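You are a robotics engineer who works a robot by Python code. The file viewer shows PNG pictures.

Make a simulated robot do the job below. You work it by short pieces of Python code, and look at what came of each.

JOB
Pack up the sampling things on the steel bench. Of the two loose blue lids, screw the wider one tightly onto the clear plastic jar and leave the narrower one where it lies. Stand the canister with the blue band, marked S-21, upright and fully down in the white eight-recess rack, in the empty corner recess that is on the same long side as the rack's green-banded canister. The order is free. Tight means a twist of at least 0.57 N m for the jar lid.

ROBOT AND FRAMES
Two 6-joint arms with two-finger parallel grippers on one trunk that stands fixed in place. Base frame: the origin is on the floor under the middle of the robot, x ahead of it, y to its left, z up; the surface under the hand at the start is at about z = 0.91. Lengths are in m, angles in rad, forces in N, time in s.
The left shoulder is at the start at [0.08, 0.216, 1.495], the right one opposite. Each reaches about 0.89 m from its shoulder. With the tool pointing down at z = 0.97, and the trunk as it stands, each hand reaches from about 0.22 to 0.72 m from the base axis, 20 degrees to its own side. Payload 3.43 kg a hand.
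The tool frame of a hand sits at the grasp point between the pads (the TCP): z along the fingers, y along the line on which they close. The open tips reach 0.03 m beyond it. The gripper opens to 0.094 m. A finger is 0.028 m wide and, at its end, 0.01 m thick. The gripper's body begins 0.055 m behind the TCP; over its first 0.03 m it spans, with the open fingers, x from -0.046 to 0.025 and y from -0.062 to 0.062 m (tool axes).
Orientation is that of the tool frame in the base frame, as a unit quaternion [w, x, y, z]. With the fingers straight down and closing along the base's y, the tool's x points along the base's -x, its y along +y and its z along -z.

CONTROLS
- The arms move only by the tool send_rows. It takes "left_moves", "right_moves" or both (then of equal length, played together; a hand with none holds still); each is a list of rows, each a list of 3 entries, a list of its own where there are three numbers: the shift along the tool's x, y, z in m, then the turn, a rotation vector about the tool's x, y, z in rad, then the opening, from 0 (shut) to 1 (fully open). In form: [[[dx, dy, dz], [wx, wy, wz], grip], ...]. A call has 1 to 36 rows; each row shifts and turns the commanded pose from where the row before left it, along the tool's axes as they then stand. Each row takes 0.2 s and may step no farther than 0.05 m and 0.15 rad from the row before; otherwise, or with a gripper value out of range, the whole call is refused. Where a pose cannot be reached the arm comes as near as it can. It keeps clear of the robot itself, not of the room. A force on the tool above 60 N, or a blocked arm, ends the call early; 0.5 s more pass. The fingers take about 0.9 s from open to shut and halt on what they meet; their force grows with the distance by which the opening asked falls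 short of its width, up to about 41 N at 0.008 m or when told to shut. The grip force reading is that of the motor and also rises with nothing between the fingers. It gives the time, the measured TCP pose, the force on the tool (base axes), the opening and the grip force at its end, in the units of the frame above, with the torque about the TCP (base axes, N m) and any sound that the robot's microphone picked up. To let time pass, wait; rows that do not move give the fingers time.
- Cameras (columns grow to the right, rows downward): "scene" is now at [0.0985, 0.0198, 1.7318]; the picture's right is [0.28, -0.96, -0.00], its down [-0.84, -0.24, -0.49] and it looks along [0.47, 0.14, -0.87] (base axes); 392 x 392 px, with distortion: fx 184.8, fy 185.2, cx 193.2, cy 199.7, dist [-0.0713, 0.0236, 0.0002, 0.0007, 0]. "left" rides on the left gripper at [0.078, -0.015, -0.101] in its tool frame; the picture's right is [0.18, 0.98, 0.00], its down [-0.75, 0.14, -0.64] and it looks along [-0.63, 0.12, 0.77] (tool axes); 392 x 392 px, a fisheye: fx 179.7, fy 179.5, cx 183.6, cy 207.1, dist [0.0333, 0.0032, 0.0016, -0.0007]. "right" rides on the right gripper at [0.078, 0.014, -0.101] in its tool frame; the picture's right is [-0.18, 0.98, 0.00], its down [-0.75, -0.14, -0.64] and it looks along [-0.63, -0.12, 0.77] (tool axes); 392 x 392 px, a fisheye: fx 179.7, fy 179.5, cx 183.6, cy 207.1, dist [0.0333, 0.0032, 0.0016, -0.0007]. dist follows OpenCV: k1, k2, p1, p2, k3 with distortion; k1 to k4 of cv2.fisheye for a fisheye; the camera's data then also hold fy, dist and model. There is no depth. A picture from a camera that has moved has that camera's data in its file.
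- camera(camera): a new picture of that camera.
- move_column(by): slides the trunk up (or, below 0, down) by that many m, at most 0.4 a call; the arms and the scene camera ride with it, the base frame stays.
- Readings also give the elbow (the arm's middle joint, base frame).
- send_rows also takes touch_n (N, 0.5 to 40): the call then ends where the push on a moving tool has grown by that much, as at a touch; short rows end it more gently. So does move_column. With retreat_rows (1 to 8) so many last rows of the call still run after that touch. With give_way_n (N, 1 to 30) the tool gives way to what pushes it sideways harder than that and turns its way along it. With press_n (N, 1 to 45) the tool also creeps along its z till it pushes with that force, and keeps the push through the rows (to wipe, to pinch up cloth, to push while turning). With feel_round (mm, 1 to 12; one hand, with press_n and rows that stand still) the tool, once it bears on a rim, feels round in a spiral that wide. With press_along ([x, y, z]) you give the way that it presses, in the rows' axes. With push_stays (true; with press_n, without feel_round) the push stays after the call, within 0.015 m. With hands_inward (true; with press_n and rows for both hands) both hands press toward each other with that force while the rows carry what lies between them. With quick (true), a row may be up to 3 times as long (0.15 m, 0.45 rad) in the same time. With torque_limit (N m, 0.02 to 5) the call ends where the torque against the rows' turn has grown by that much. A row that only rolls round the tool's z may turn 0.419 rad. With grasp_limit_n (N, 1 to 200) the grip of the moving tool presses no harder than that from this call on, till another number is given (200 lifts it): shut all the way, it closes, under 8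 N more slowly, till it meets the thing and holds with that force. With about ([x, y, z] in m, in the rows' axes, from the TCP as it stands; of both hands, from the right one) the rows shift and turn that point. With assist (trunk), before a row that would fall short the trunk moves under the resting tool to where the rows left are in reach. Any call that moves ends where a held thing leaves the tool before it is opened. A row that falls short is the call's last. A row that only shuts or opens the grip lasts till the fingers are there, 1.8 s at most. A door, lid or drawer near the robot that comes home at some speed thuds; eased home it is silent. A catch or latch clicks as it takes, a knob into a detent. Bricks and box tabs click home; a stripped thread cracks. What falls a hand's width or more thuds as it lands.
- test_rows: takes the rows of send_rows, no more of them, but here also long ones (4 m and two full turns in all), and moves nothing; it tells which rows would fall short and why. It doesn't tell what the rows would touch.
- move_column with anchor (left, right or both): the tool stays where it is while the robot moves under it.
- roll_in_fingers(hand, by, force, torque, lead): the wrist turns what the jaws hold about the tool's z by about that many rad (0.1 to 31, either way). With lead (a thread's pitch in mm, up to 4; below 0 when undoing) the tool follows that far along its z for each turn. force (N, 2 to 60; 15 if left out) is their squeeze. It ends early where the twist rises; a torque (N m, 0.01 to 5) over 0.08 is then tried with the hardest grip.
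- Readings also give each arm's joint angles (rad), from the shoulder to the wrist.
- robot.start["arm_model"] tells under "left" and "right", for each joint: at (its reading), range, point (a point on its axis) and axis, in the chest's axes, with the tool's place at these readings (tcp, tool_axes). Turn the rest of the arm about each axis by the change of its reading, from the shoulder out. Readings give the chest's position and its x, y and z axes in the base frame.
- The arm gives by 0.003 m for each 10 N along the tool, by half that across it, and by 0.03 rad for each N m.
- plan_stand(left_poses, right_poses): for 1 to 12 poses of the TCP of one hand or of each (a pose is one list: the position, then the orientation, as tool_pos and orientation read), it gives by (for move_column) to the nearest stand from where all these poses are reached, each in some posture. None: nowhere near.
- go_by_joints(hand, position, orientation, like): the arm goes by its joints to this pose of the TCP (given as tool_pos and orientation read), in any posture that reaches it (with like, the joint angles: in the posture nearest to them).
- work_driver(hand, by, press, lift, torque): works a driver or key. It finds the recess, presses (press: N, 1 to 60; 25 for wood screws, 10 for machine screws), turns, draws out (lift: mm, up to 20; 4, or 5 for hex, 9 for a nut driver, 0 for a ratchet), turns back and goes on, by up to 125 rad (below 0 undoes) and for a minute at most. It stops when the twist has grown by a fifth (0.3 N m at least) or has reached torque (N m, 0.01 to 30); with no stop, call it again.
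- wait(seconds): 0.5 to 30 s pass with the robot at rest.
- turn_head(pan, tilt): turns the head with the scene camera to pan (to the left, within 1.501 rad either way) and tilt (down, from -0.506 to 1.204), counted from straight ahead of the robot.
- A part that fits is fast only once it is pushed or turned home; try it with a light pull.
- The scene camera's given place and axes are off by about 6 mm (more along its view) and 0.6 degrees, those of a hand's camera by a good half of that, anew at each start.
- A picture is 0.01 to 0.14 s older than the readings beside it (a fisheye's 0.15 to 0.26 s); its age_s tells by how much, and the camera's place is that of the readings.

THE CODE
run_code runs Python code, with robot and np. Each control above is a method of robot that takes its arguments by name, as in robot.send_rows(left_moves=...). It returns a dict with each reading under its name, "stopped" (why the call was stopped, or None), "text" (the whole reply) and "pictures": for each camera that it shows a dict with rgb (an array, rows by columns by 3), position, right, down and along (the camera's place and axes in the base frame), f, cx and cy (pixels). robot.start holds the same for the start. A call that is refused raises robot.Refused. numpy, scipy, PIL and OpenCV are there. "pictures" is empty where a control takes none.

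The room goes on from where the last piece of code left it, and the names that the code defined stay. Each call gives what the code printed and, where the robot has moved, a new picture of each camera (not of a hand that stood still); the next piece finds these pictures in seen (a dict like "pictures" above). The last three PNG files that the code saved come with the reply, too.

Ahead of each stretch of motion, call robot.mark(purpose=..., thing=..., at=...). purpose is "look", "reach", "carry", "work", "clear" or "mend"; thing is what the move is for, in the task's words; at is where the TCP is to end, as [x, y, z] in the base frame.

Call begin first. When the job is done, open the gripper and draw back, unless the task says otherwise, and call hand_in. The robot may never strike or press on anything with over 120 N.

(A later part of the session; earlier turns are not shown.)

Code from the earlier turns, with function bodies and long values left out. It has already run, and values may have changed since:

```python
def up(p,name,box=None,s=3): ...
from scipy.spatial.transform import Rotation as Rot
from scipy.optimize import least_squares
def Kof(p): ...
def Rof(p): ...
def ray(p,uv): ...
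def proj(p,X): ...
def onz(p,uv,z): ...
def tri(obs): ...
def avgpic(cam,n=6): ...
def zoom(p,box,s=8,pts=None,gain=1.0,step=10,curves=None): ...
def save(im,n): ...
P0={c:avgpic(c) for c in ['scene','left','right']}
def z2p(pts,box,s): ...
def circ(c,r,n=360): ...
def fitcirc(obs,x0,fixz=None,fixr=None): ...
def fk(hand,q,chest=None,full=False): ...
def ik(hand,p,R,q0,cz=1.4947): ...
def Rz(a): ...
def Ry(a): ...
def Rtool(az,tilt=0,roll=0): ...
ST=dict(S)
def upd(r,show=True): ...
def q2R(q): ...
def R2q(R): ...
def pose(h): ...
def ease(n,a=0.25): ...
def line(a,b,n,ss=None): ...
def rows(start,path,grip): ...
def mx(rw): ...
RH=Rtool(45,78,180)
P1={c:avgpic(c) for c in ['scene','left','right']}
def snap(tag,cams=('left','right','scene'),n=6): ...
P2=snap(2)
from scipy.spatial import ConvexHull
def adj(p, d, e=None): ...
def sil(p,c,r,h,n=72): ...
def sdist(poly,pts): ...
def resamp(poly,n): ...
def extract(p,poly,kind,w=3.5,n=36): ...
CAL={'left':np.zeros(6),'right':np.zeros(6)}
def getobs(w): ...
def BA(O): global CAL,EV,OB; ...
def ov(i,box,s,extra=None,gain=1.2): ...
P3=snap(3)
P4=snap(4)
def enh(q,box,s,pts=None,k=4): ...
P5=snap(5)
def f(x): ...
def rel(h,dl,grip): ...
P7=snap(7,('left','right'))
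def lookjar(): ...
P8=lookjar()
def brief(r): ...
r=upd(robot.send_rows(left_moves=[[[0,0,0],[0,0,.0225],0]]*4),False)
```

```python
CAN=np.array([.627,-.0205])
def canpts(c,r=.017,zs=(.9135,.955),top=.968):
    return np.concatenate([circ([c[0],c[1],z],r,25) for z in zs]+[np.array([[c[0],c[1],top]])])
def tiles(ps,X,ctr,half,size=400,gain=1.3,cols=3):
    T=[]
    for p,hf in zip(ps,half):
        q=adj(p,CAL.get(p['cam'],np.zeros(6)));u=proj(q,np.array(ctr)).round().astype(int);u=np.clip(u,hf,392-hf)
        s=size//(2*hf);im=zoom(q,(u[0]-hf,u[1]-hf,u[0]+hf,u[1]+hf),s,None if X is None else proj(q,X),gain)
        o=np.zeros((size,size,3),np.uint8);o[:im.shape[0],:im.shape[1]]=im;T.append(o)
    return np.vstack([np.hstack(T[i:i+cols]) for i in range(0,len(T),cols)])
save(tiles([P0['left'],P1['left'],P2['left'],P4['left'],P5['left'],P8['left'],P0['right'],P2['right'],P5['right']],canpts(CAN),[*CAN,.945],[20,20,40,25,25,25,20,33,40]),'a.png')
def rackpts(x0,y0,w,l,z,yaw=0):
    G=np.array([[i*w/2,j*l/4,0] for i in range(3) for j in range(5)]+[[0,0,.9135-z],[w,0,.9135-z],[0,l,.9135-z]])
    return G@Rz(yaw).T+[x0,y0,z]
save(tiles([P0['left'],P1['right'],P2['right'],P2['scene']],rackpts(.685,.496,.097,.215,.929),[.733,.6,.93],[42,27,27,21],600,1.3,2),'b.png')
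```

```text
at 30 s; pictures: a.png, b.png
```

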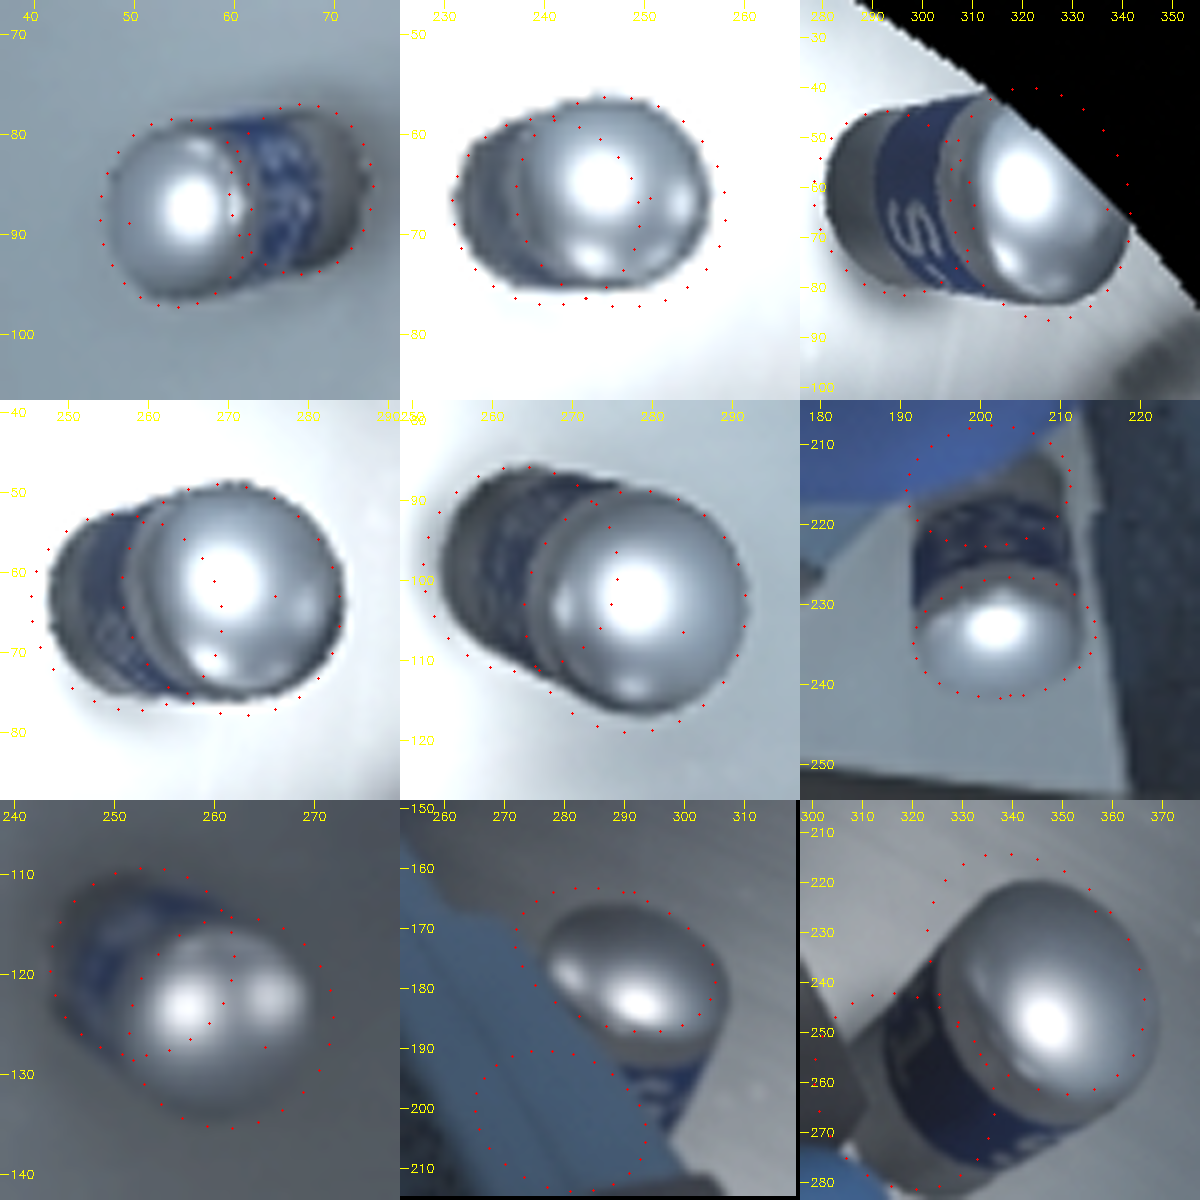

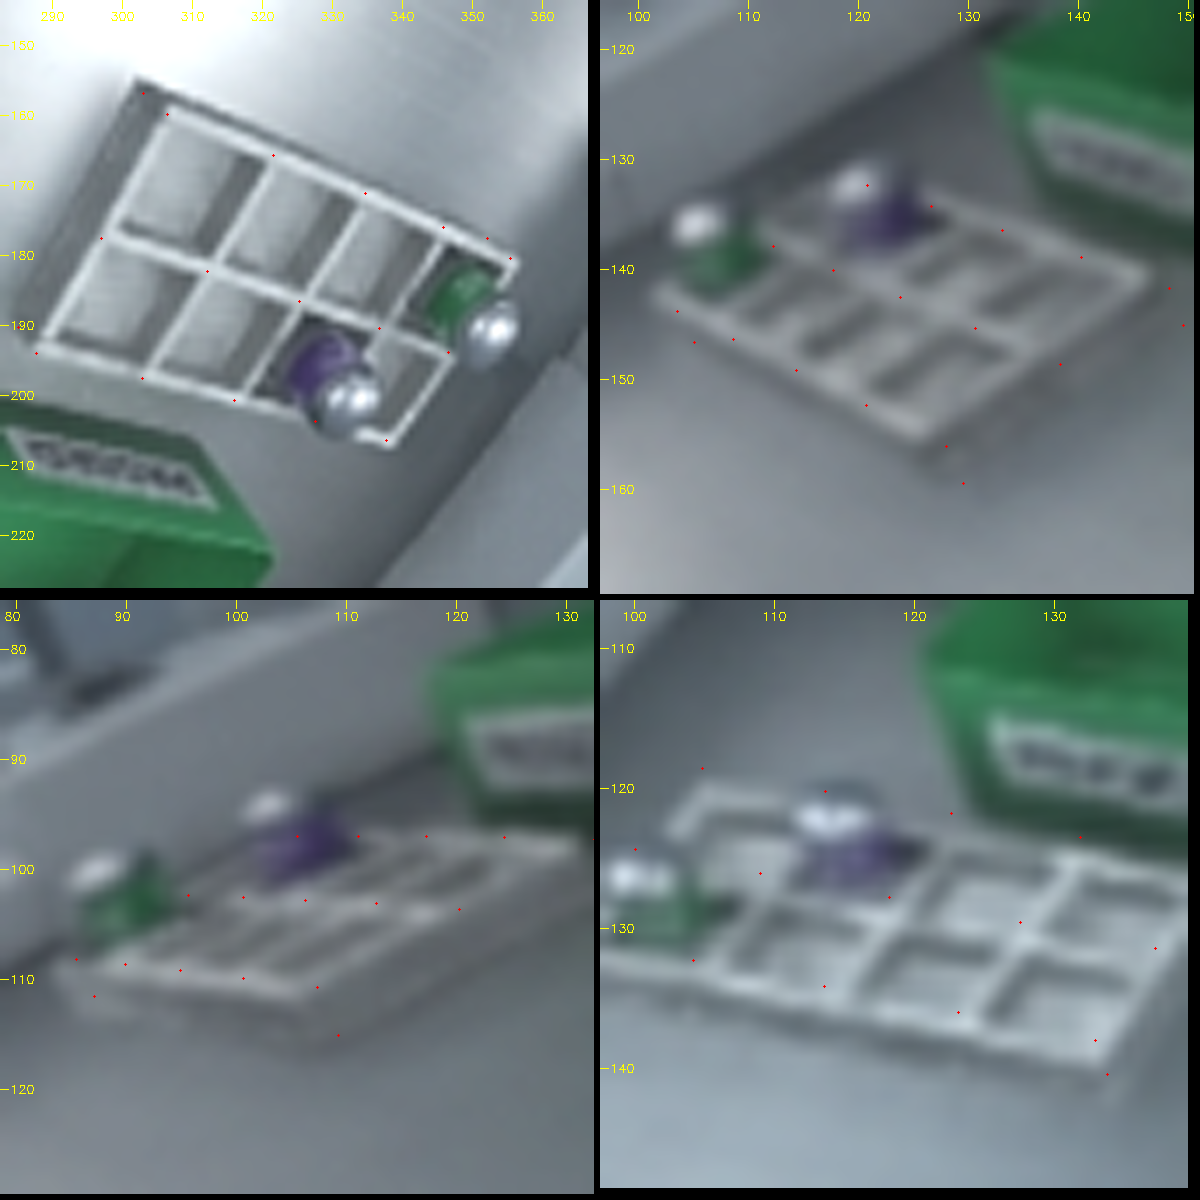

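```python
def bez(ctrl,ss):
    ctrl=np.array(ctrl,float);t=np.linspace(0,1,400);Pn=np.repeat(ctrl[None],400,0)
    while Pn.shape[1]>1: Pn=Pn[:,:-1]*(1-t)[:,None,None]+Pn[:,1:]*t[:,None,None]
    C=Pn[:,0];L=np.r_[0,np.cumsum(np.linalg.norm(np.diff(C,axis=0),axis=1))];L/=L[-1]
    return np.stack([np.interp(ss,L,C[:,i]) for i in range(3)],1)
def box(x,y,z,n=4): return np.array([[a,b,c] for a in np.linspace(*x,n) for b in np.linspace(*y,n) for c in np.linspace(*z,n)])
def handpts(ps,w,sg):
    h=w/2;X=np.r_[box((-.014,.014),(h,h+.01),(0,.03)),box((-.014,.014),(-h,-h-.01),(0,.03)),box((-.014,.014),(h,h+.017),(-.055,.008)),box((-.014,.014),(-h,-h-.017),(-.055,.008)),
      box((-.046,.03),(-.062,.062),(-.1,-.055),7),box((.065,.11),(sg*.015-.018,sg*.015+.018),(-.135,-.09)),box((-.035,.035),(-.035,.035),(-.24,-.1))]
    return X@ps[1].T+ps[0]
def dcyl(X,c,r,top):
    a=np.linalg.norm(X[:,:2]-c,axis=1)-r;b=X[:,2]-top
    return np.min(np.where((a<0)&(b<0),np.maximum(a,b),np.hypot(np.maximum(a,0),np.maximum(b,0))))
from scipy.spatial import cKDTree
CAN=np.array([.6265,-.022]);RC=Rtool(5,28)
GC=np.r_[CAN-.009*np.array([np.cos(np.radians(5)),np.sin(np.radians(5))]),.9675]
preC=GC-.05*RC[:,2]
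aL=pose('left');aR=pose('right')
# commanded poses (the arms are sprung by the twist)
aL=(aL[0],aL[1]@Rot.from_rotvec([0,0,.028]).as_matrix());aR=(aR[0],RH)
qa=np.array(ST['left_joint angles']);qa,_=ik('left',aL[0]+[0,0,.022],aL[1],qa,1.441);qb,e=ik('left',preC,RC,[-.5,.5,0,1.3,0,-1.4,.5],1.441);print(qb,e)
M=20
ss=ease(M,.2);sp=ease(M,.45)**1.25
posL=bez([aL[0]+[0,0,.022],aL[0]+[.005,0,.075],preC+[0,0,.075],preC],sp)
posL[:,2]=np.maximum(posL[:,2],np.r_[aL[0][2]+.022+np.array([.003,.007,.012,.017,.022,.025,.027]),np.zeros(M-7)])
pathL=[aL]+[(aL[0]+[0,0,d],aL[1]) for d in(.003,.009,.016,.022)]+[(p,Rot.from_matrix(fk('left',qa+(qb-qa)*s)[1]).as_matrix()) for p,s in zip(posL,ss)]
gL=np.r_[[.82]*8,np.linspace(.82,.62,M-3)]
endR=np.array([.42,-.14,1.02])
pathR=[aR]*5+[(p,RH) for p in bez([aR[0],aR[0]-.17*RH[:,2],endR],ease(14,.3))]+[(endR,RH)]*(M-14)
gR=np.r_[0,[1.]*(len(pathR)-1)]
for i,(l,r_) in enumerate(zip(pathL,pathR)):
    XL=handpts(l,gL[i]*.094,-1);XR=handpts(r_,.094,1)
    print(i,l[0],'L-jar %.3f L-can %.3f R-jar %.3f R-can %.3f L-R %.3f'%(dcyl(XL,[.601,.0995],.031,1.013),dcyl(XL,CAN,.016,.96),dcyl(XR,[.601,.0995],.036,.99),dcyl(XR,CAN,.016,.96),cKDTree(XL).query(XR)[0].min()))
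rl_=rows(aL,pathL,gL);rr=rows(aR,pathR,gR);print(mx(rl_),mx(rr))
print(robot.test_rows(left_moves=rl_,right_moves=rr)['text'])
```

```text
[-0.5362  0.3999  0.      1.5097 -0.2781 -1.5052  0.5845] 9.259514559562297e-12
0 [0.6017 0.0998 1.0292] L-jar 0.007 L-can 0.085 R-jar 0.011 R-can 0.024 L-R 0.029
1 [0.6017 0.0998 1.0322] L-jar 0.007 L-can 0.086 R-jar 0.011 R-can 0.024 L-R 0.030
2 [0.6017 0.0998 1.0382] L-jar 0.007 L-can 0.089 R-jar 0.011 R-can 0.024 L-R 0.032
3 [0.6017 0.0998 1.0452] L-jar 0.007 L-can 0.093 R-jar 0.011 R-can 0.024 L-R 0.035
4 [0.6017 0.0998 1.0512] L-jar 0.011 L-can 0.097 R-jar 0.011 R-can 0.024 L-R 0.039
5 [0.6017 0.0998 1.0542] L-jar 0.013 L-can 0.100 R-jar 0.011 R-can 0.025 L-R 0.042
6 [0.6018 0.0998 1.0582] L-jar 0.016 L-can 0.104 R-jar 0.011 R-can 0.024 L-R 0.048
7 [0.602  0.0996 1.0632] L-jar 0.020 L-can 0.111 R-jar 0.013 R-can 0.024 L-R 0.056
8 [0.6023 0.0989 1.0682] L-jar 0.023 L-can 0.118 R-jar 0.024 R-can 0.023 L-R 0.063
9 [0.6027 0.0968 1.0732] L-jar 0.027 L-can 0.125 R-jar 0.045 R-can 0.029 L-R 0.069
10 [0.6029 0.0922 1.0762] L-jar 0.029 L-can 0.125 R-jar 0.070 R-can 0.038 L-R 0.081
11 [0.6028 0.0841 1.0782] L-jar 0.030 L-can 0.117 R-jar 0.096 R-can 0.059 L-R 0.097
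12 [0.6023 0.0725 1.0803] L-jar 0.033 L-can 0.108 R-jar 0.123 R-can 0.084 L-R 0.112
13 [0.6013 0.0577 1.0818] L-jar 0.039 L-can 0.099 R-jar 0.151 R-can 0.111 L-R 0.122
14 [0.6001 0.0412 1.0802] L-jar 0.045 L-can 0.090 R-jar 0.179 R-can 0.138 L-R 0.131
15 [0.5987 0.0245 1.0755] L-jar 0.041 L-can 0.082 R-jar 0.202 R-can 0.161 L-R 0.138
16 [0.5974 0.0091 1.068 ] L-jar 0.039 L-can 0.075 R-jar 0.219 R-can 0.178 L-R 0.140
17 [ 0.5962 -0.0033  1.0588] L-jar 0.036 L-can 0.067 R-jar 0.229 R-can 0.188 L-R 0.130
18 [ 0.5953 -0.0126  1.0486] L-jar 0.037 L-can 0.058 R-jar 0.232 R-can 0.191 L-R 0.113
19 [ 0.5947 -0.0188  1.0385] L-jar 0.041 L-can 0.050 R-jar 0.232 R-can 0.191 L-R 0.090
20 [ 0.5944 -0.0223  1.0293] L-jar 0.042 L-can 0.044 R-jar 0.232 R-can 0.191 L-R 0.072
21 [ 0.5942 -0.0241  1.0217] L-jar 0.044 L-can 0.039 R-jar 0.232 R-can 0.191 L-R 0.060
22 [ 0.5942 -0.0247  1.0161] L-jar 0.045 L-can 0.035 R-jar 0.232 R-can 0.191 L-R 0.054
23 [ 0.5942 -0.0248  1.0128] L-jar 0.046 L-can 0.032 R-jar 0.232 R-can 0.191 L-R 0.051
24 [ 0.5941 -0.0248  1.0116] L-jar 0.046 L-can 0.031 R-jar 0.232 R-can 0.191 L-R 0.050
(np.float64(0.0174), np.float64(0.1353)) (np.float64(0.0299), np.float64(0.0))
every row is in reach
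at 30 s; pictures: scene
```

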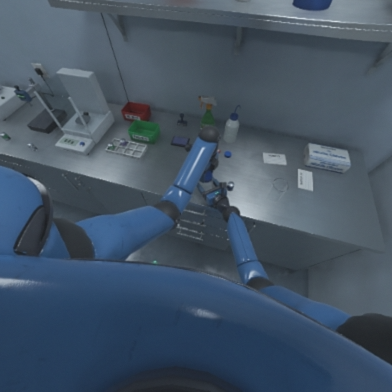

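```python
Z=[0,0,0]
robot.mark(purpose='clear',thing='clear plastic jar with its lid',at=pose('left')[0].tolist())
r=upd(robot.send_rows(left_moves=[[Z,Z,.84]]*2,right_moves=[[Z,Z,0],[Z,Z,1]]),False);brief(r)
assert r['left_width']>.073 and r['right_width']>.088
aL2,aR2=pose('left'),pose('right')
pL=pathL[1:];n=len(pL)
pR=[(p,RH) for p in bez([aR2[0],aR2[0]-.17*RH[:,2],[.41,-.15,1.02]],ease(16,.3))];pR+=[pR[-1]]*(n-16)
robot.mark(purpose='reach',thing='canister with the blue band, S-21 (the right hand draws back from the jar)',at=preC.tolist())
r=upd(robot.send_rows(left_moves=rows(aL2,pL,np.r_[[.84]*7,np.linspace(.84,.62,n-7)]),right_moves=rows(aR2,pR,1)),False);brief(r)
P11=snap(11)
q=adj(P11['left'],CAL['left']);save(zoom(q,(120,100,260,240),7,proj(q,canpts(CAN,.016,(.9135,.952),.96)),1.3),'a.png')
q=adj(P11['right'],CAL['right']);save(zoom(q,(90,50,250,210),6,proj(q,canpts(CAN,.016,(.9135,.952),.96)),1.5),'b.png')
```

```text
stopped None
left [0.602, 0.0997, 1.0289] F [0.32, -0.34, -0.06] T [0.02, 0.01, -0.01] w 0.079 0.1 [-0.218, 0.562, 0.0, 1.388, 0.002, -1.943, -1.763]
right [0.5897, 0.0886, 0.9543] F [-0.14, 0.49, 1.74] T [0.02, 0.05, 0.01] w 0.0939 0.0 [-0.419, 0.164, 0.0, 1.236, 1.421, -0.358, 1.656]
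[]
stopped None
left [0.5933, -0.024, 1.0135] F [0.6, -0.3, 0.4] T [-0.01, -0.03, 0.01] w 0.0591 0.1 [-0.536, 0.401, 0.0, 1.52, -0.276, -1.52, 0.581]
right [0.4093, -0.1468, 1.0213] F [-0.2, 0.0, 0.2] T [-0.05, -0.01, 0.03] w 0.0939 0.0 [0.374, -0.424, 0.0, 2.014, 1.333, -1.171, 1.681]
[]
at 37 s; pictures: scene, right, left, a.png, b.png
```

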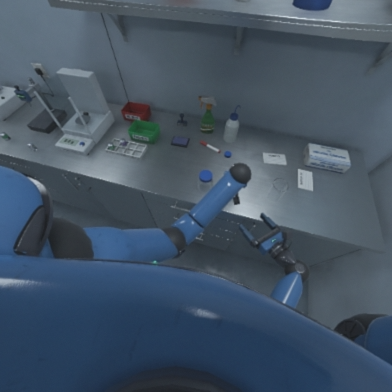

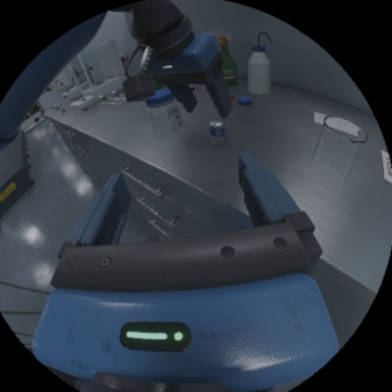

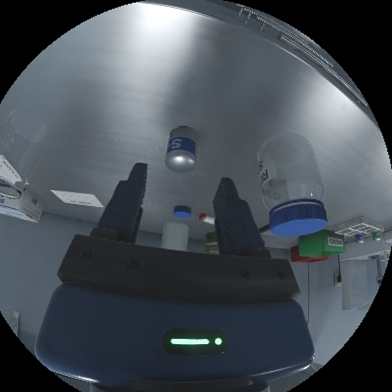

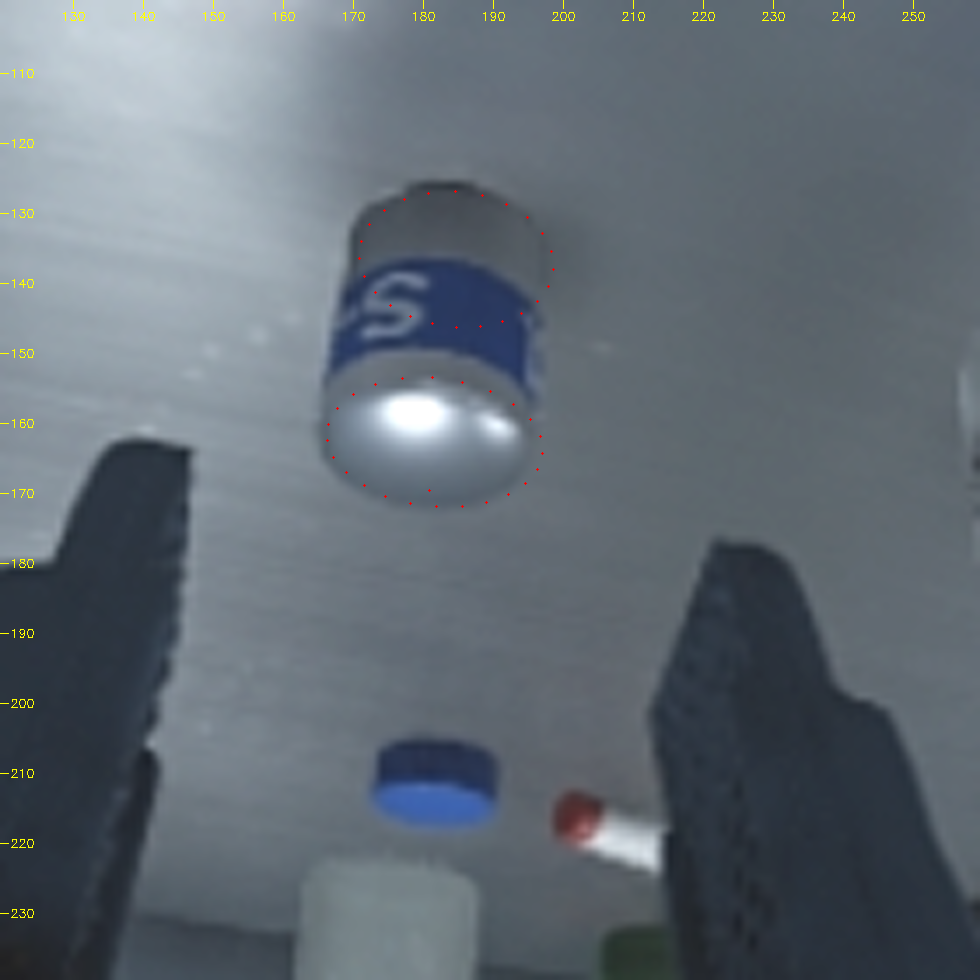

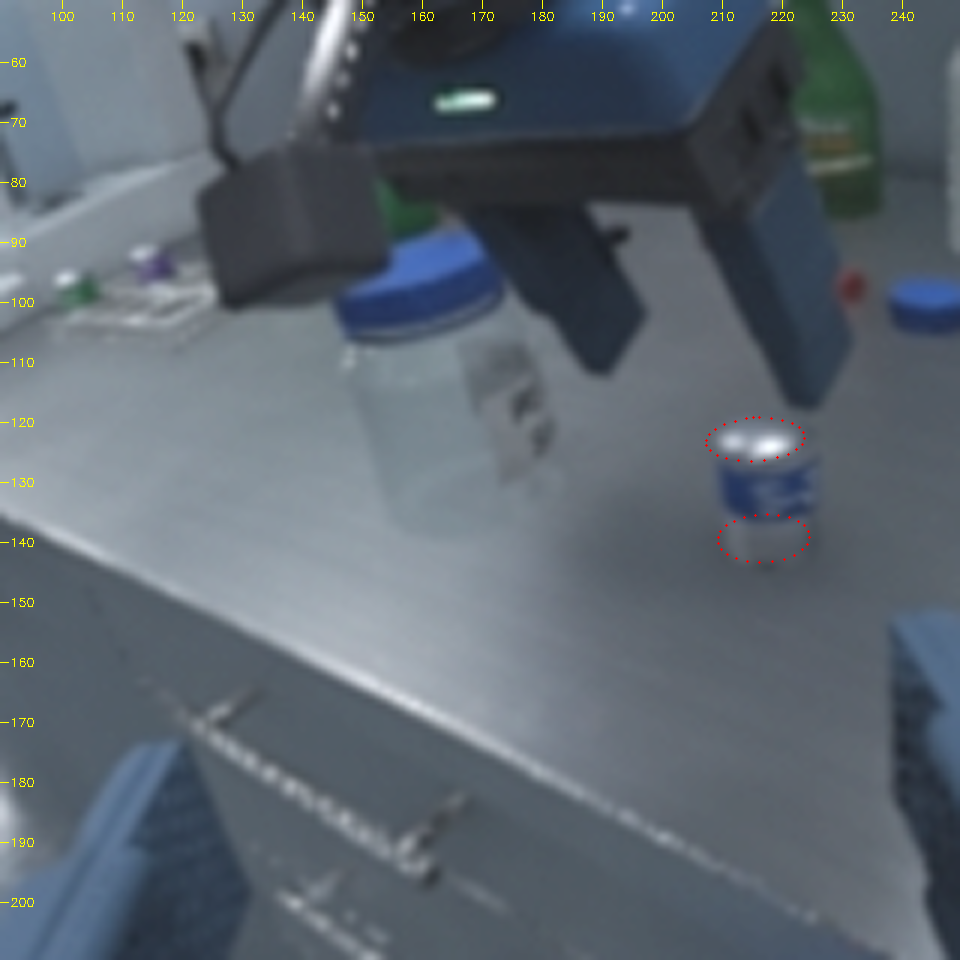

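```python
a=((pose('left')[0]+preC)/2,RC)
tg=(GC+[0,-.0007,0],RC)
robot.mark(purpose='reach',thing='canister with the blue band, S-21',at=tg[0].tolist())
r=upd(robot.send_rows(left_moves=rows(a,line(a,tg,6,ease(6,.35)),np.linspace(.6,.52,6))+[[Z,Z,.52],[Z,Z,0]],grasp_limit_n=22),False);brief(r)
GRC=pose('left')
P12=snap(12)
q=adj(P12['left'],CAL['left']);save(zoom(q,(120,110,260,250),7,proj(q,canpts(CAN,.016,(.9135,.952),.96)),1.3),'a.png')
q=adj(P12['right'],CAL['right']);save(zoom(q,(170,80,260,170),10,None,1.5),'b.png')
```

```text
stopped None
left [0.6174, -0.0236, 0.9685] F [0.02, 0.02, -0.19] T [0.01, 0.02, 0.0] w 0.0312 19.1 [-0.513, 0.44, 0.0, 1.316, -0.279, -1.354, 0.606]
right [0.4094, -0.1468, 1.0213] F [0.07, -0.1, 0.3] T [0.02, 0.01, 0.02] w 0.0939 0.1 [0.374, -0.424, 0.0, 2.014, 1.333, -1.171, 1.681]
[]
at 39 s; pictures: scene, left, a.png, b.png
```

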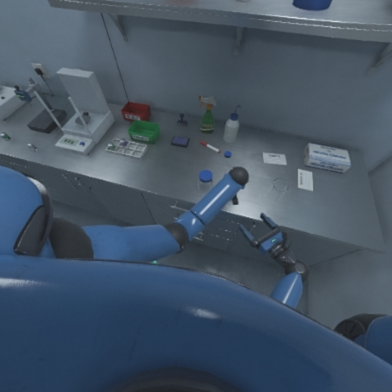

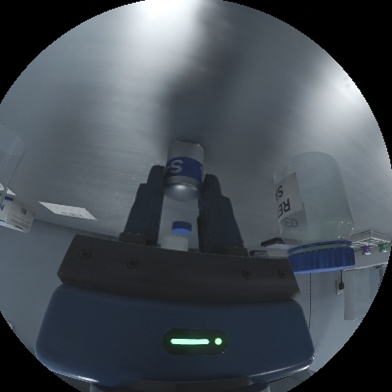

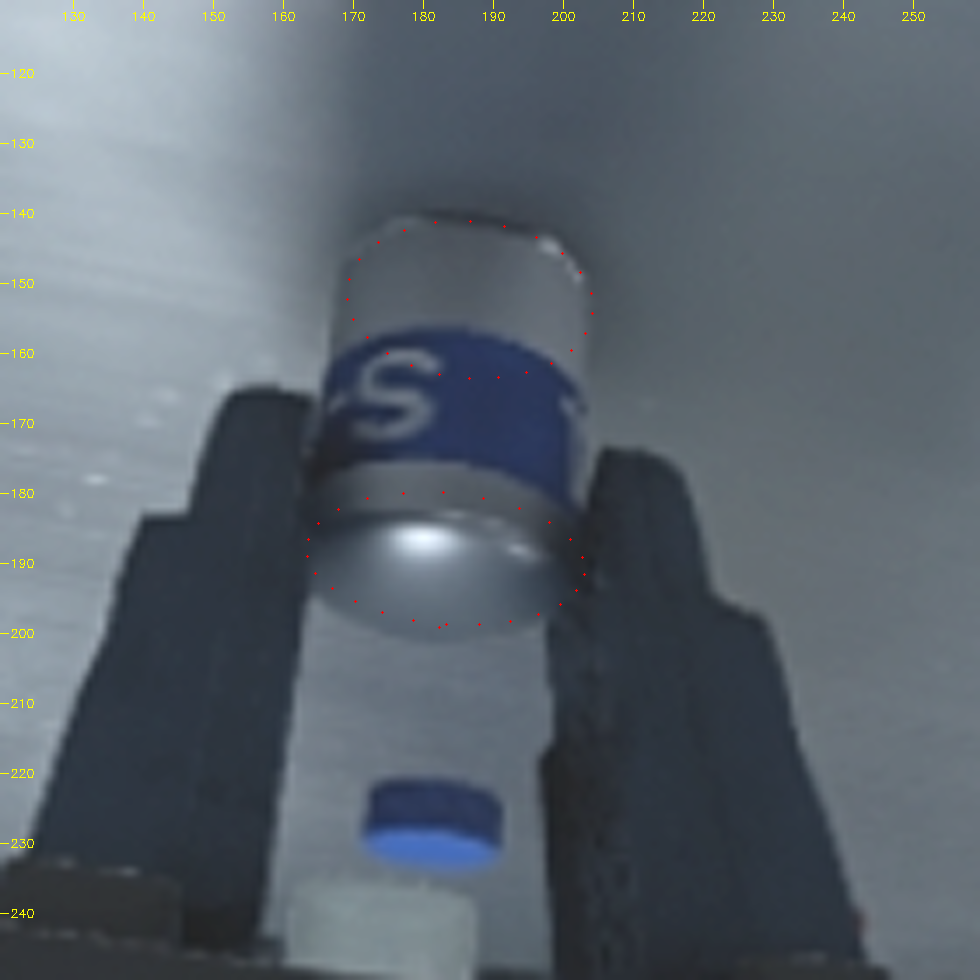

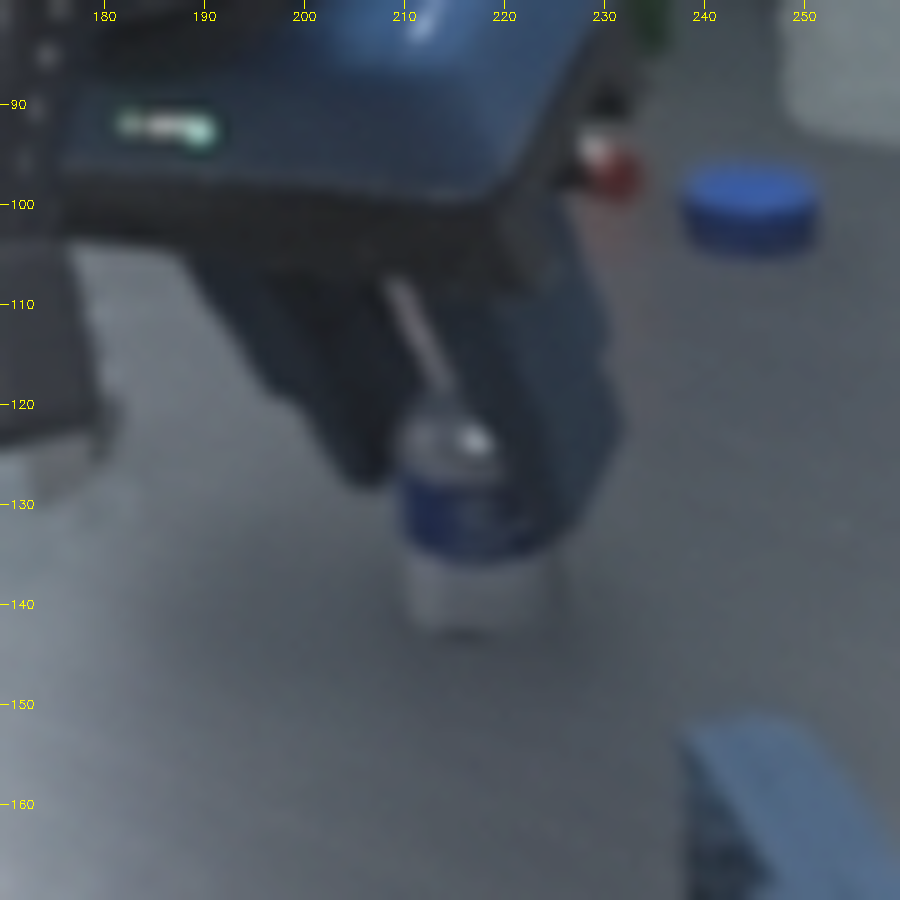

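```python
can_t=GRC[1].T@(np.array([.6265,-.0228,.9135])-GRC[0]);axis_t=GRC[1].T@np.array([0,0,1.])
RK=Rtool(20,28);REC=np.array([.705,.523])
hov=np.r_[REC,.952]-RK@can_t
a=(GRC[0],RC);N=26;ss=ease(N,.3)
pos=bez([a[0],a[0]+[.01,-.015,.17],[.68,.05,1.13],hov+[0,-.02,.12],hov],ss)
path=[(p,Rtool(5+15*s,28)) for p,s in zip(pos,ss)]
cp=(np.r_[circ([.6265,-.0228,.9135],.016,12)]-GRC[0])@GRC[1]
cl=[dcyl(np.r_[handpts(ps,.031,-1),cp@ps[1].T+ps[0]],[.601,.0995],.036,1.013) for ps in path]
print(np.c_[pos,cl])
rw=rows(a,path,0);t=robot.test_rows(left_moves=rw)['text'];print(mx(rw),t)
if min(cl)>.02 and t.startswith('every row is in reach'):
    robot.mark(purpose='carry',thing='canister S-21 to the empty corner recess of the white rack',at=hov.tolist())
    r=upd(robot.send_rows(left_moves=rw),False);brief(r)
    P13=snap(13);up(P13['left'],'a.png')
    q=adj(P13['left'],CAL['left']);save(zoom(q,(140,90,320,240),6,None,1.4),'b.png')
```

```text
[[ 0.6175 -0.0238  0.9709  0.0295]
 [ 0.618  -0.0243  0.978   0.0331]
 [ 0.619  -0.0249  0.9899  0.0394]
 [ 0.6208 -0.0247  1.0064  0.0495]
 [ 0.6238 -0.0223  1.0275  0.055 ]
 [ 0.6289 -0.0142  1.0518  0.0541]
 [ 0.6362  0.0041  1.0755  0.0509]
 [ 0.6447  0.0337  1.0935  0.0406]
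 [ 0.6523  0.0684  1.1043  0.0397]
 [ 0.6589  0.1045  1.1101  0.0451]
 [ 0.6646  0.1411  1.113   0.0557]
 [ 0.6697  0.178   1.1136  0.0754]
 [ 0.6741  0.2149  1.1126  0.1015]
 [ 0.6781  0.2517  1.1101  0.1316]
 [ 0.6816  0.2886  1.1063  0.1543]
 [ 0.6848  0.3253  1.1012  0.1723]
 [ 0.6876  0.3617  1.0945  0.1941]
 [ 0.6901  0.3979  1.0861  0.2183]
 [ 0.6922  0.432   1.0758  0.2428]
 [ 0.6938  0.4608  1.0644  0.2643]
 [ 0.6949  0.4839  1.052   0.2817]
 [ 0.6956  0.501   1.0391  0.2946]
 [ 0.696   0.5119  1.0266  0.3026]
 [ 0.6961  0.5175  1.0161  0.3061]
 [ 0.6961  0.5196  1.0093  0.3069]
 [ 0.6961  0.5201  1.007   0.3069]]
(np.float64(0.0372), np.float64(0.0144)) every row is in reach
stopped stopped in row 8 (left hand): the held thing left the tool; the commanded pose is now the measured one
left [0.6378, 0.0094, 1.077] F [0.1, -0.6, -0.1] T [0.02, 0.0, 0.0] w 0.016 0.2 [-0.442, 0.52, 0.0, 1.532, -0.26, -1.632, 0.506]
right [0.4093, -0.1471, 1.0213] F [0.5, -0.4, 0.5] T [-0.01, 0.01, -0.03] w 0.0939 0.1 [0.374, -0.424, 0.0, 2.014, 1.333, -1.171, 1.681]
[]
at 42 s; pictures: scene, left, a.png, b.png
```

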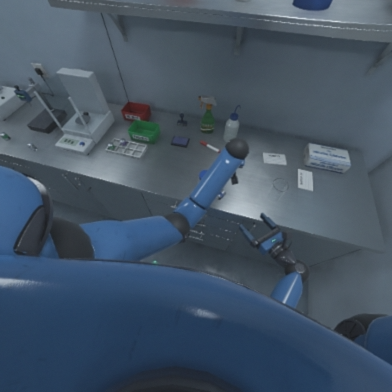

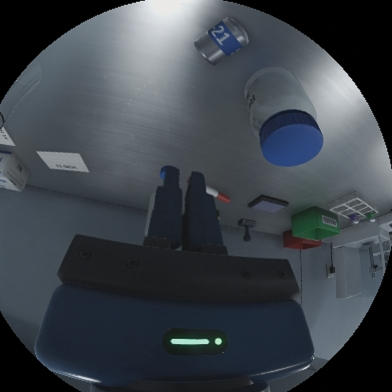

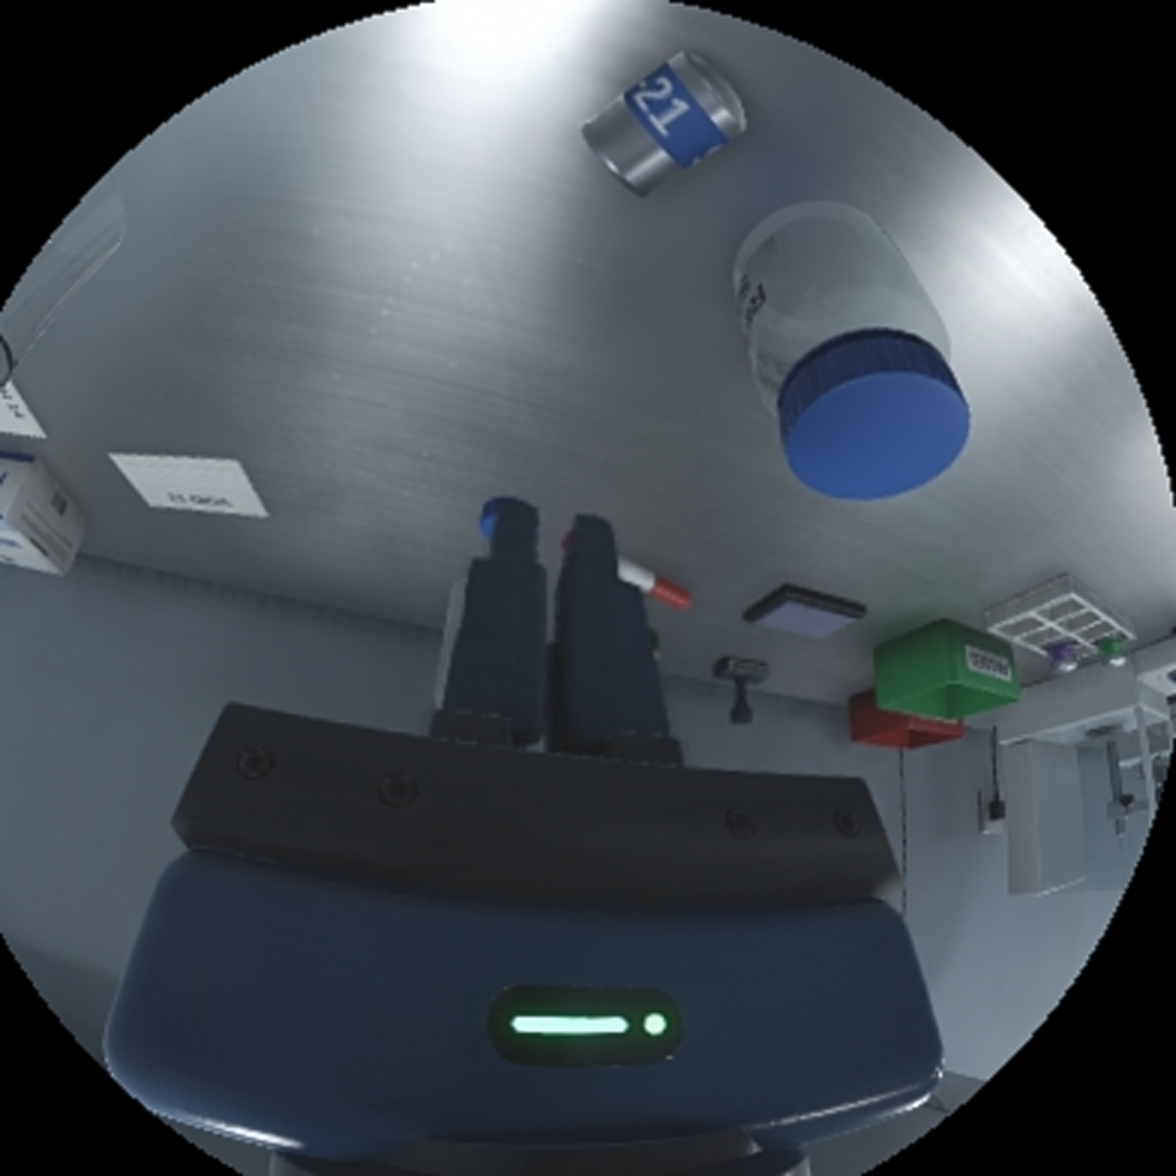

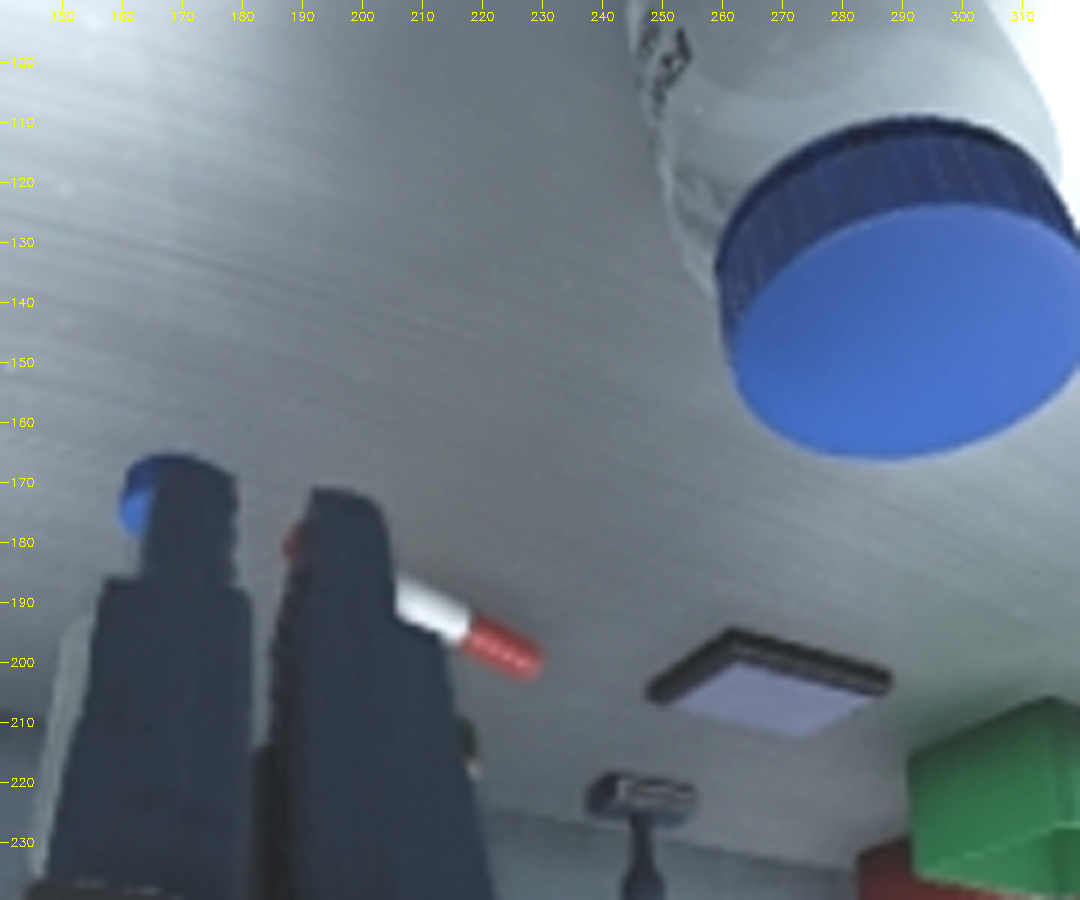

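```python
print(r['text'])
P14=snap(14,n=4)
save(zoom(P14['left'],(160,0,290,110),8,None,1.3),'a.png')
save(zoom(P14['right'],(120,60,250,180),8,None,1.6),'b.png')
up(P14['scene'],'c.png',(160,130,300,260),7)
```

```text
clock: 41.4
left_tool_pos: [0.6378, 0.0094, 1.077]
left_orientation: [0.241, -0.065, 0.968, 0.016]
left_wrist_force: [0.1, -0.6, -0.1]
left_torque: [0.02, 0.0, 0.0]
left_width: 0.016
left_grasp_force: 0.2
left_joint angles: [-0.442, 0.52, 0.0, 1.532, -0.26, -1.632, 0.506]
left_elbow: [0.2692, 0.125, 1.1422]
right_tool_pos: [0.4093, -0.1471, 1.0213]
right_orientation: [-0.24, 0.718, 0.298, 0.582]
right_wrist_force: [0.5, -0.4, 0.5]
right_torque: [-0.01, 0.01, -0.03]
right_width: 0.0939
right_grasp_force: 0.1
right_joint angles: [0.374, -0.424, 0.0, 2.014, 1.333, -1.171, 1.681]
right_elbow: [-0.0287, -0.1737, 1.0943]
left joints allow a turn about the tool's z of: [3.491, -2.443]
trunk travel left (down, up): [-0.772, 0.068]
chest position: [0.0012, -0.0004, 1.441]
chest axes: [[1.0, 0.0, -0.0001], [0.0, 1.0, 0.0004], [0.0001, -0.0004, 1.0]]
head pan, tilt: [0.283, 1.056]
stopped in row 8 (left hand): the held thing left the tool; the commanded pose is now the measured one
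at 42 s; pictures: a.png, b.png, c.png
```

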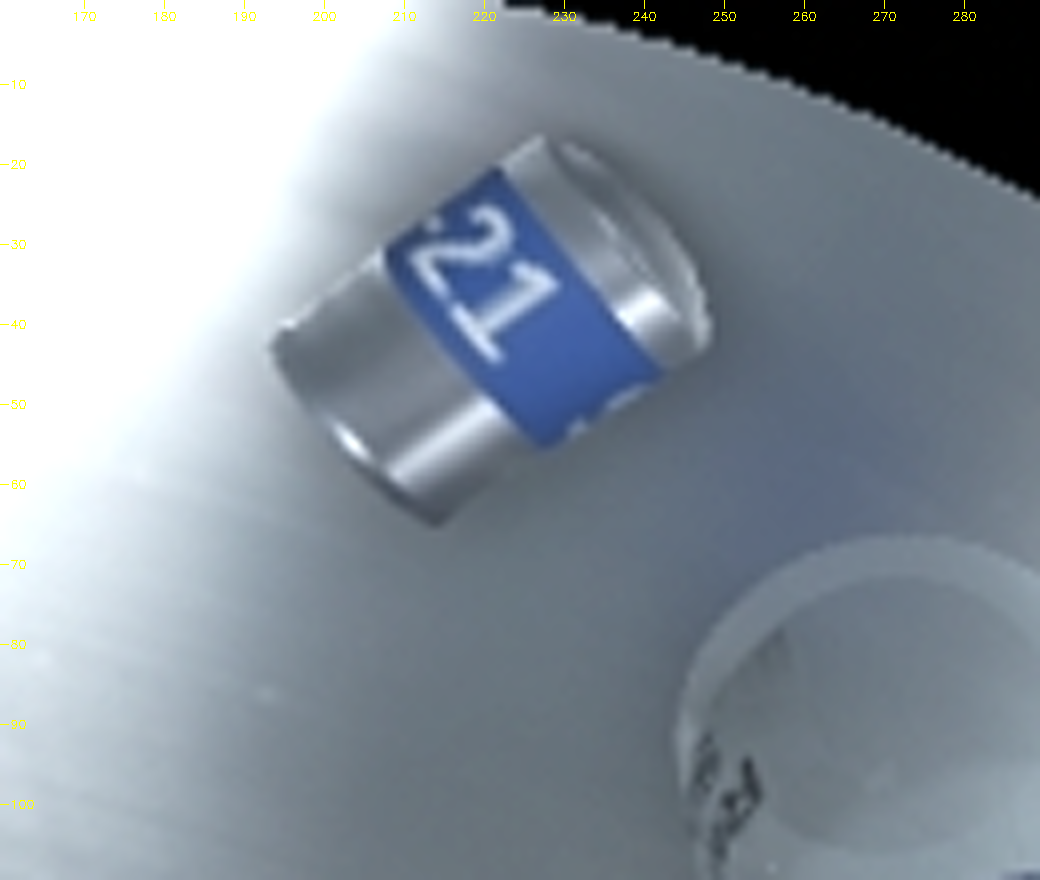

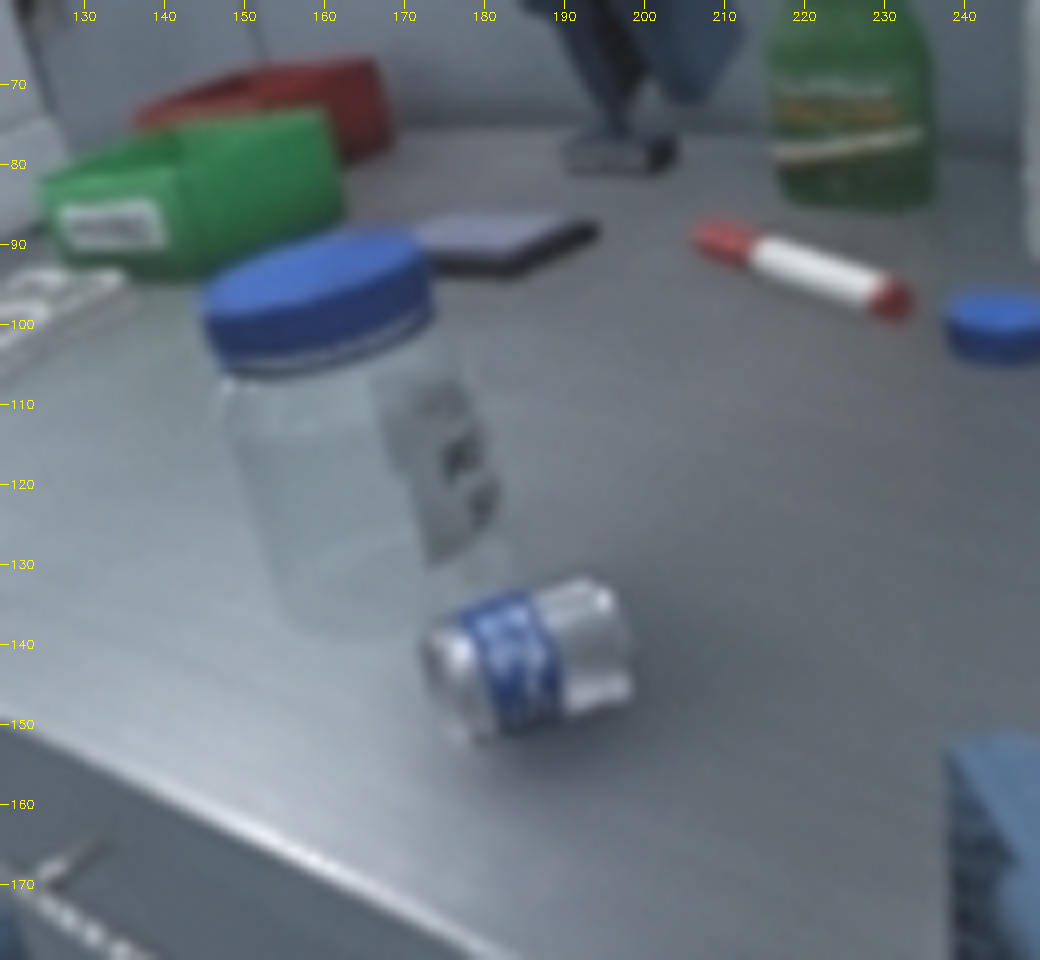

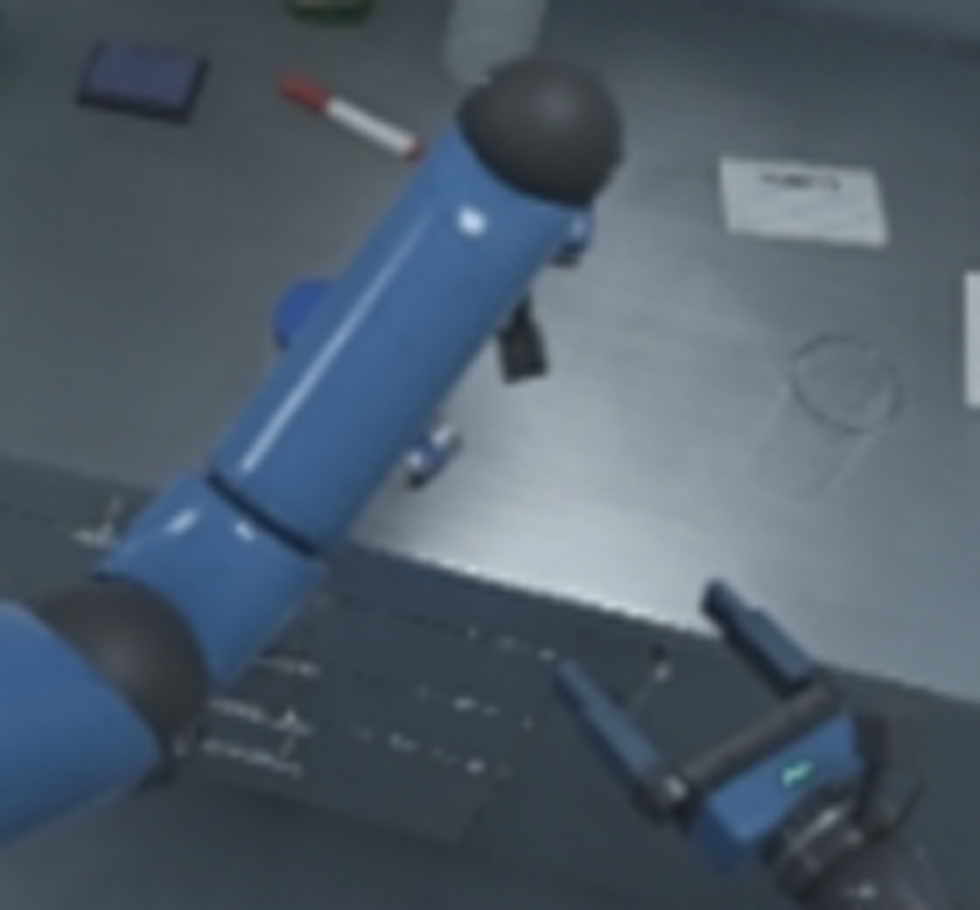

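```python
qL=adj(P14['left'],CAL['left']);qR=adj(P14['right'],CAL['right'])
def lying(x,n=40):
    # x: bottom centre xy, z, azimuth of top->bottom, r, L
    d=np.array([np.cos(x[3]),np.sin(x[3]),0]);e=np.array([-d[1],d[0],0]);t=np.linspace(0,2*np.pi,n,endpoint=False)
    ring=lambda s,r:np.array(x[:3])-s*d+r*(np.cos(t)[:,None]*e+np.sin(t)[:,None]*[0,0,1])
    return np.r_[ring(0,x[4]-.001),ring(.001,x[4]),ring(x[5],x[4]),ring(x[5]+.003,x[4]*.8),ring(x[5]+.005,x[4]*.4)]
def hull(q,X): U=proj(q,X);return U[ConvexHull(U).vertices]
oL=z2p([(270,345),(290,318),(385,248),(495,168),(545,135),(305,420),(365,480),(438,527),(548,447),(662,378),(708,342),(690,250),(640,190)],(160,0),8)
oR=z2p([(460,608),(530,589),(590,578),(628,625),(632,697),(562,720),(495,737),(440,710),(422,655)],(120,60),8)
c0=onz(qL,(203,55),.9295)
s=least_squares(lambda x:np.r_[sdist(hull(qL,lying(x)),oL),sdist(hull(qR,lying(x)),oR)*.7,(x[2]-x[4]-.9135)/.001],[c0[0],c0[1],.9295,-.8,.016,.041],x_scale=[.001,.001,.001,.02,.001,.001]);LY=s.x;print(LY,np.degrees(LY[3]),s.fun)
pts=extract(qL,sil(qL,[.601,.0995,1.013],.0306,.019),'edge',5)
sj=least_squares(lambda x:sdist(sil(qL,x[:3],.0306,x[3]),pts),[.601,.0995,1.013,.019],x_scale=.001,loss='soft_l1');print('jar',sj.x)
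d=np.array([np.cos(LY[3]),np.sin(LY[3])]);e=np.array([-d[1],d[0]]);print('jar along, lateral from can bottom',(sj.x[:2]-LY[:2])@d,(sj.x[:2]-LY[:2])@e)
# gripper rail corners in the tool frame
pl,Rl=pose('left')
for uv in[(228,704),(172,820),(865,778),(900,895),(195,852),(108,1030),(895,903),(942,1050)]:
    dd=Rl.T@ray(qL,np.array(uv)/3);o=Rl.T@(qL['position']-pl);print(uv,o+dd*(.025-o[0])/dd[0])
save(zoom(qL,(160,0,290,110),8,hull(qL,lying(LY)),1.3),'a.png')
q=adj(P11['right'],CAL['right']);tp,tR_=P11['left']['tool']
B=np.array([[x,y,z] for x in(-.046,-.025,.025) for y in(-.062,-.05,.05,.062) for z in(-.055,-.085)])
save(zoom(q,(110,0,250,130),8,proj(q,B@tR_.T+tp),1.8),'b.png')
q=adj(P3['right'],CAL['right']);tp,tR_=P3['left']['tool']
save(zoom(q,(180,10,300,150),8,proj(q,B@tR_.T+tp),1.8),'c.png')
```

```text
[ 0.5887  0.0042  0.929  -0.4865  0.0163  0.0426] -27.87460260591106 [-0.2094  0.1844  0.0324 -0.2487 -0.1026  0.0601 -0.5021  0.6227 -0.2911  0.232   0.1257  0.4962  0.1138 -0.2051 -0.554  -0.2859  0.9176  1.2925  0.9159
  0.4012 -0.9633 -1.0074 -0.754 ]
jar [0.6018 0.1013 1.0125 0.0188]
jar along, lateral from can bottom -0.03384984639859345 0.09196146928529784
(228, 704) [ 0.025  -0.046  -0.0581]
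(172, 820) [ 0.025  -0.0462 -0.076 ]
(865, 778) [ 0.025   0.0468 -0.0591]
(900, 895) [ 0.025   0.0449 -0.0789]
(195, 852) [ 0.025  -0.0419 -0.0791]
(108, 1030) [ 0.025  -0.0448 -0.1002]
(895, 903) [ 0.025   0.0435 -0.08  ]
(942, 1050) [ 0.025   0.0441 -0.1007]
at 42 s; pictures: a.png, b.png, c.png
```

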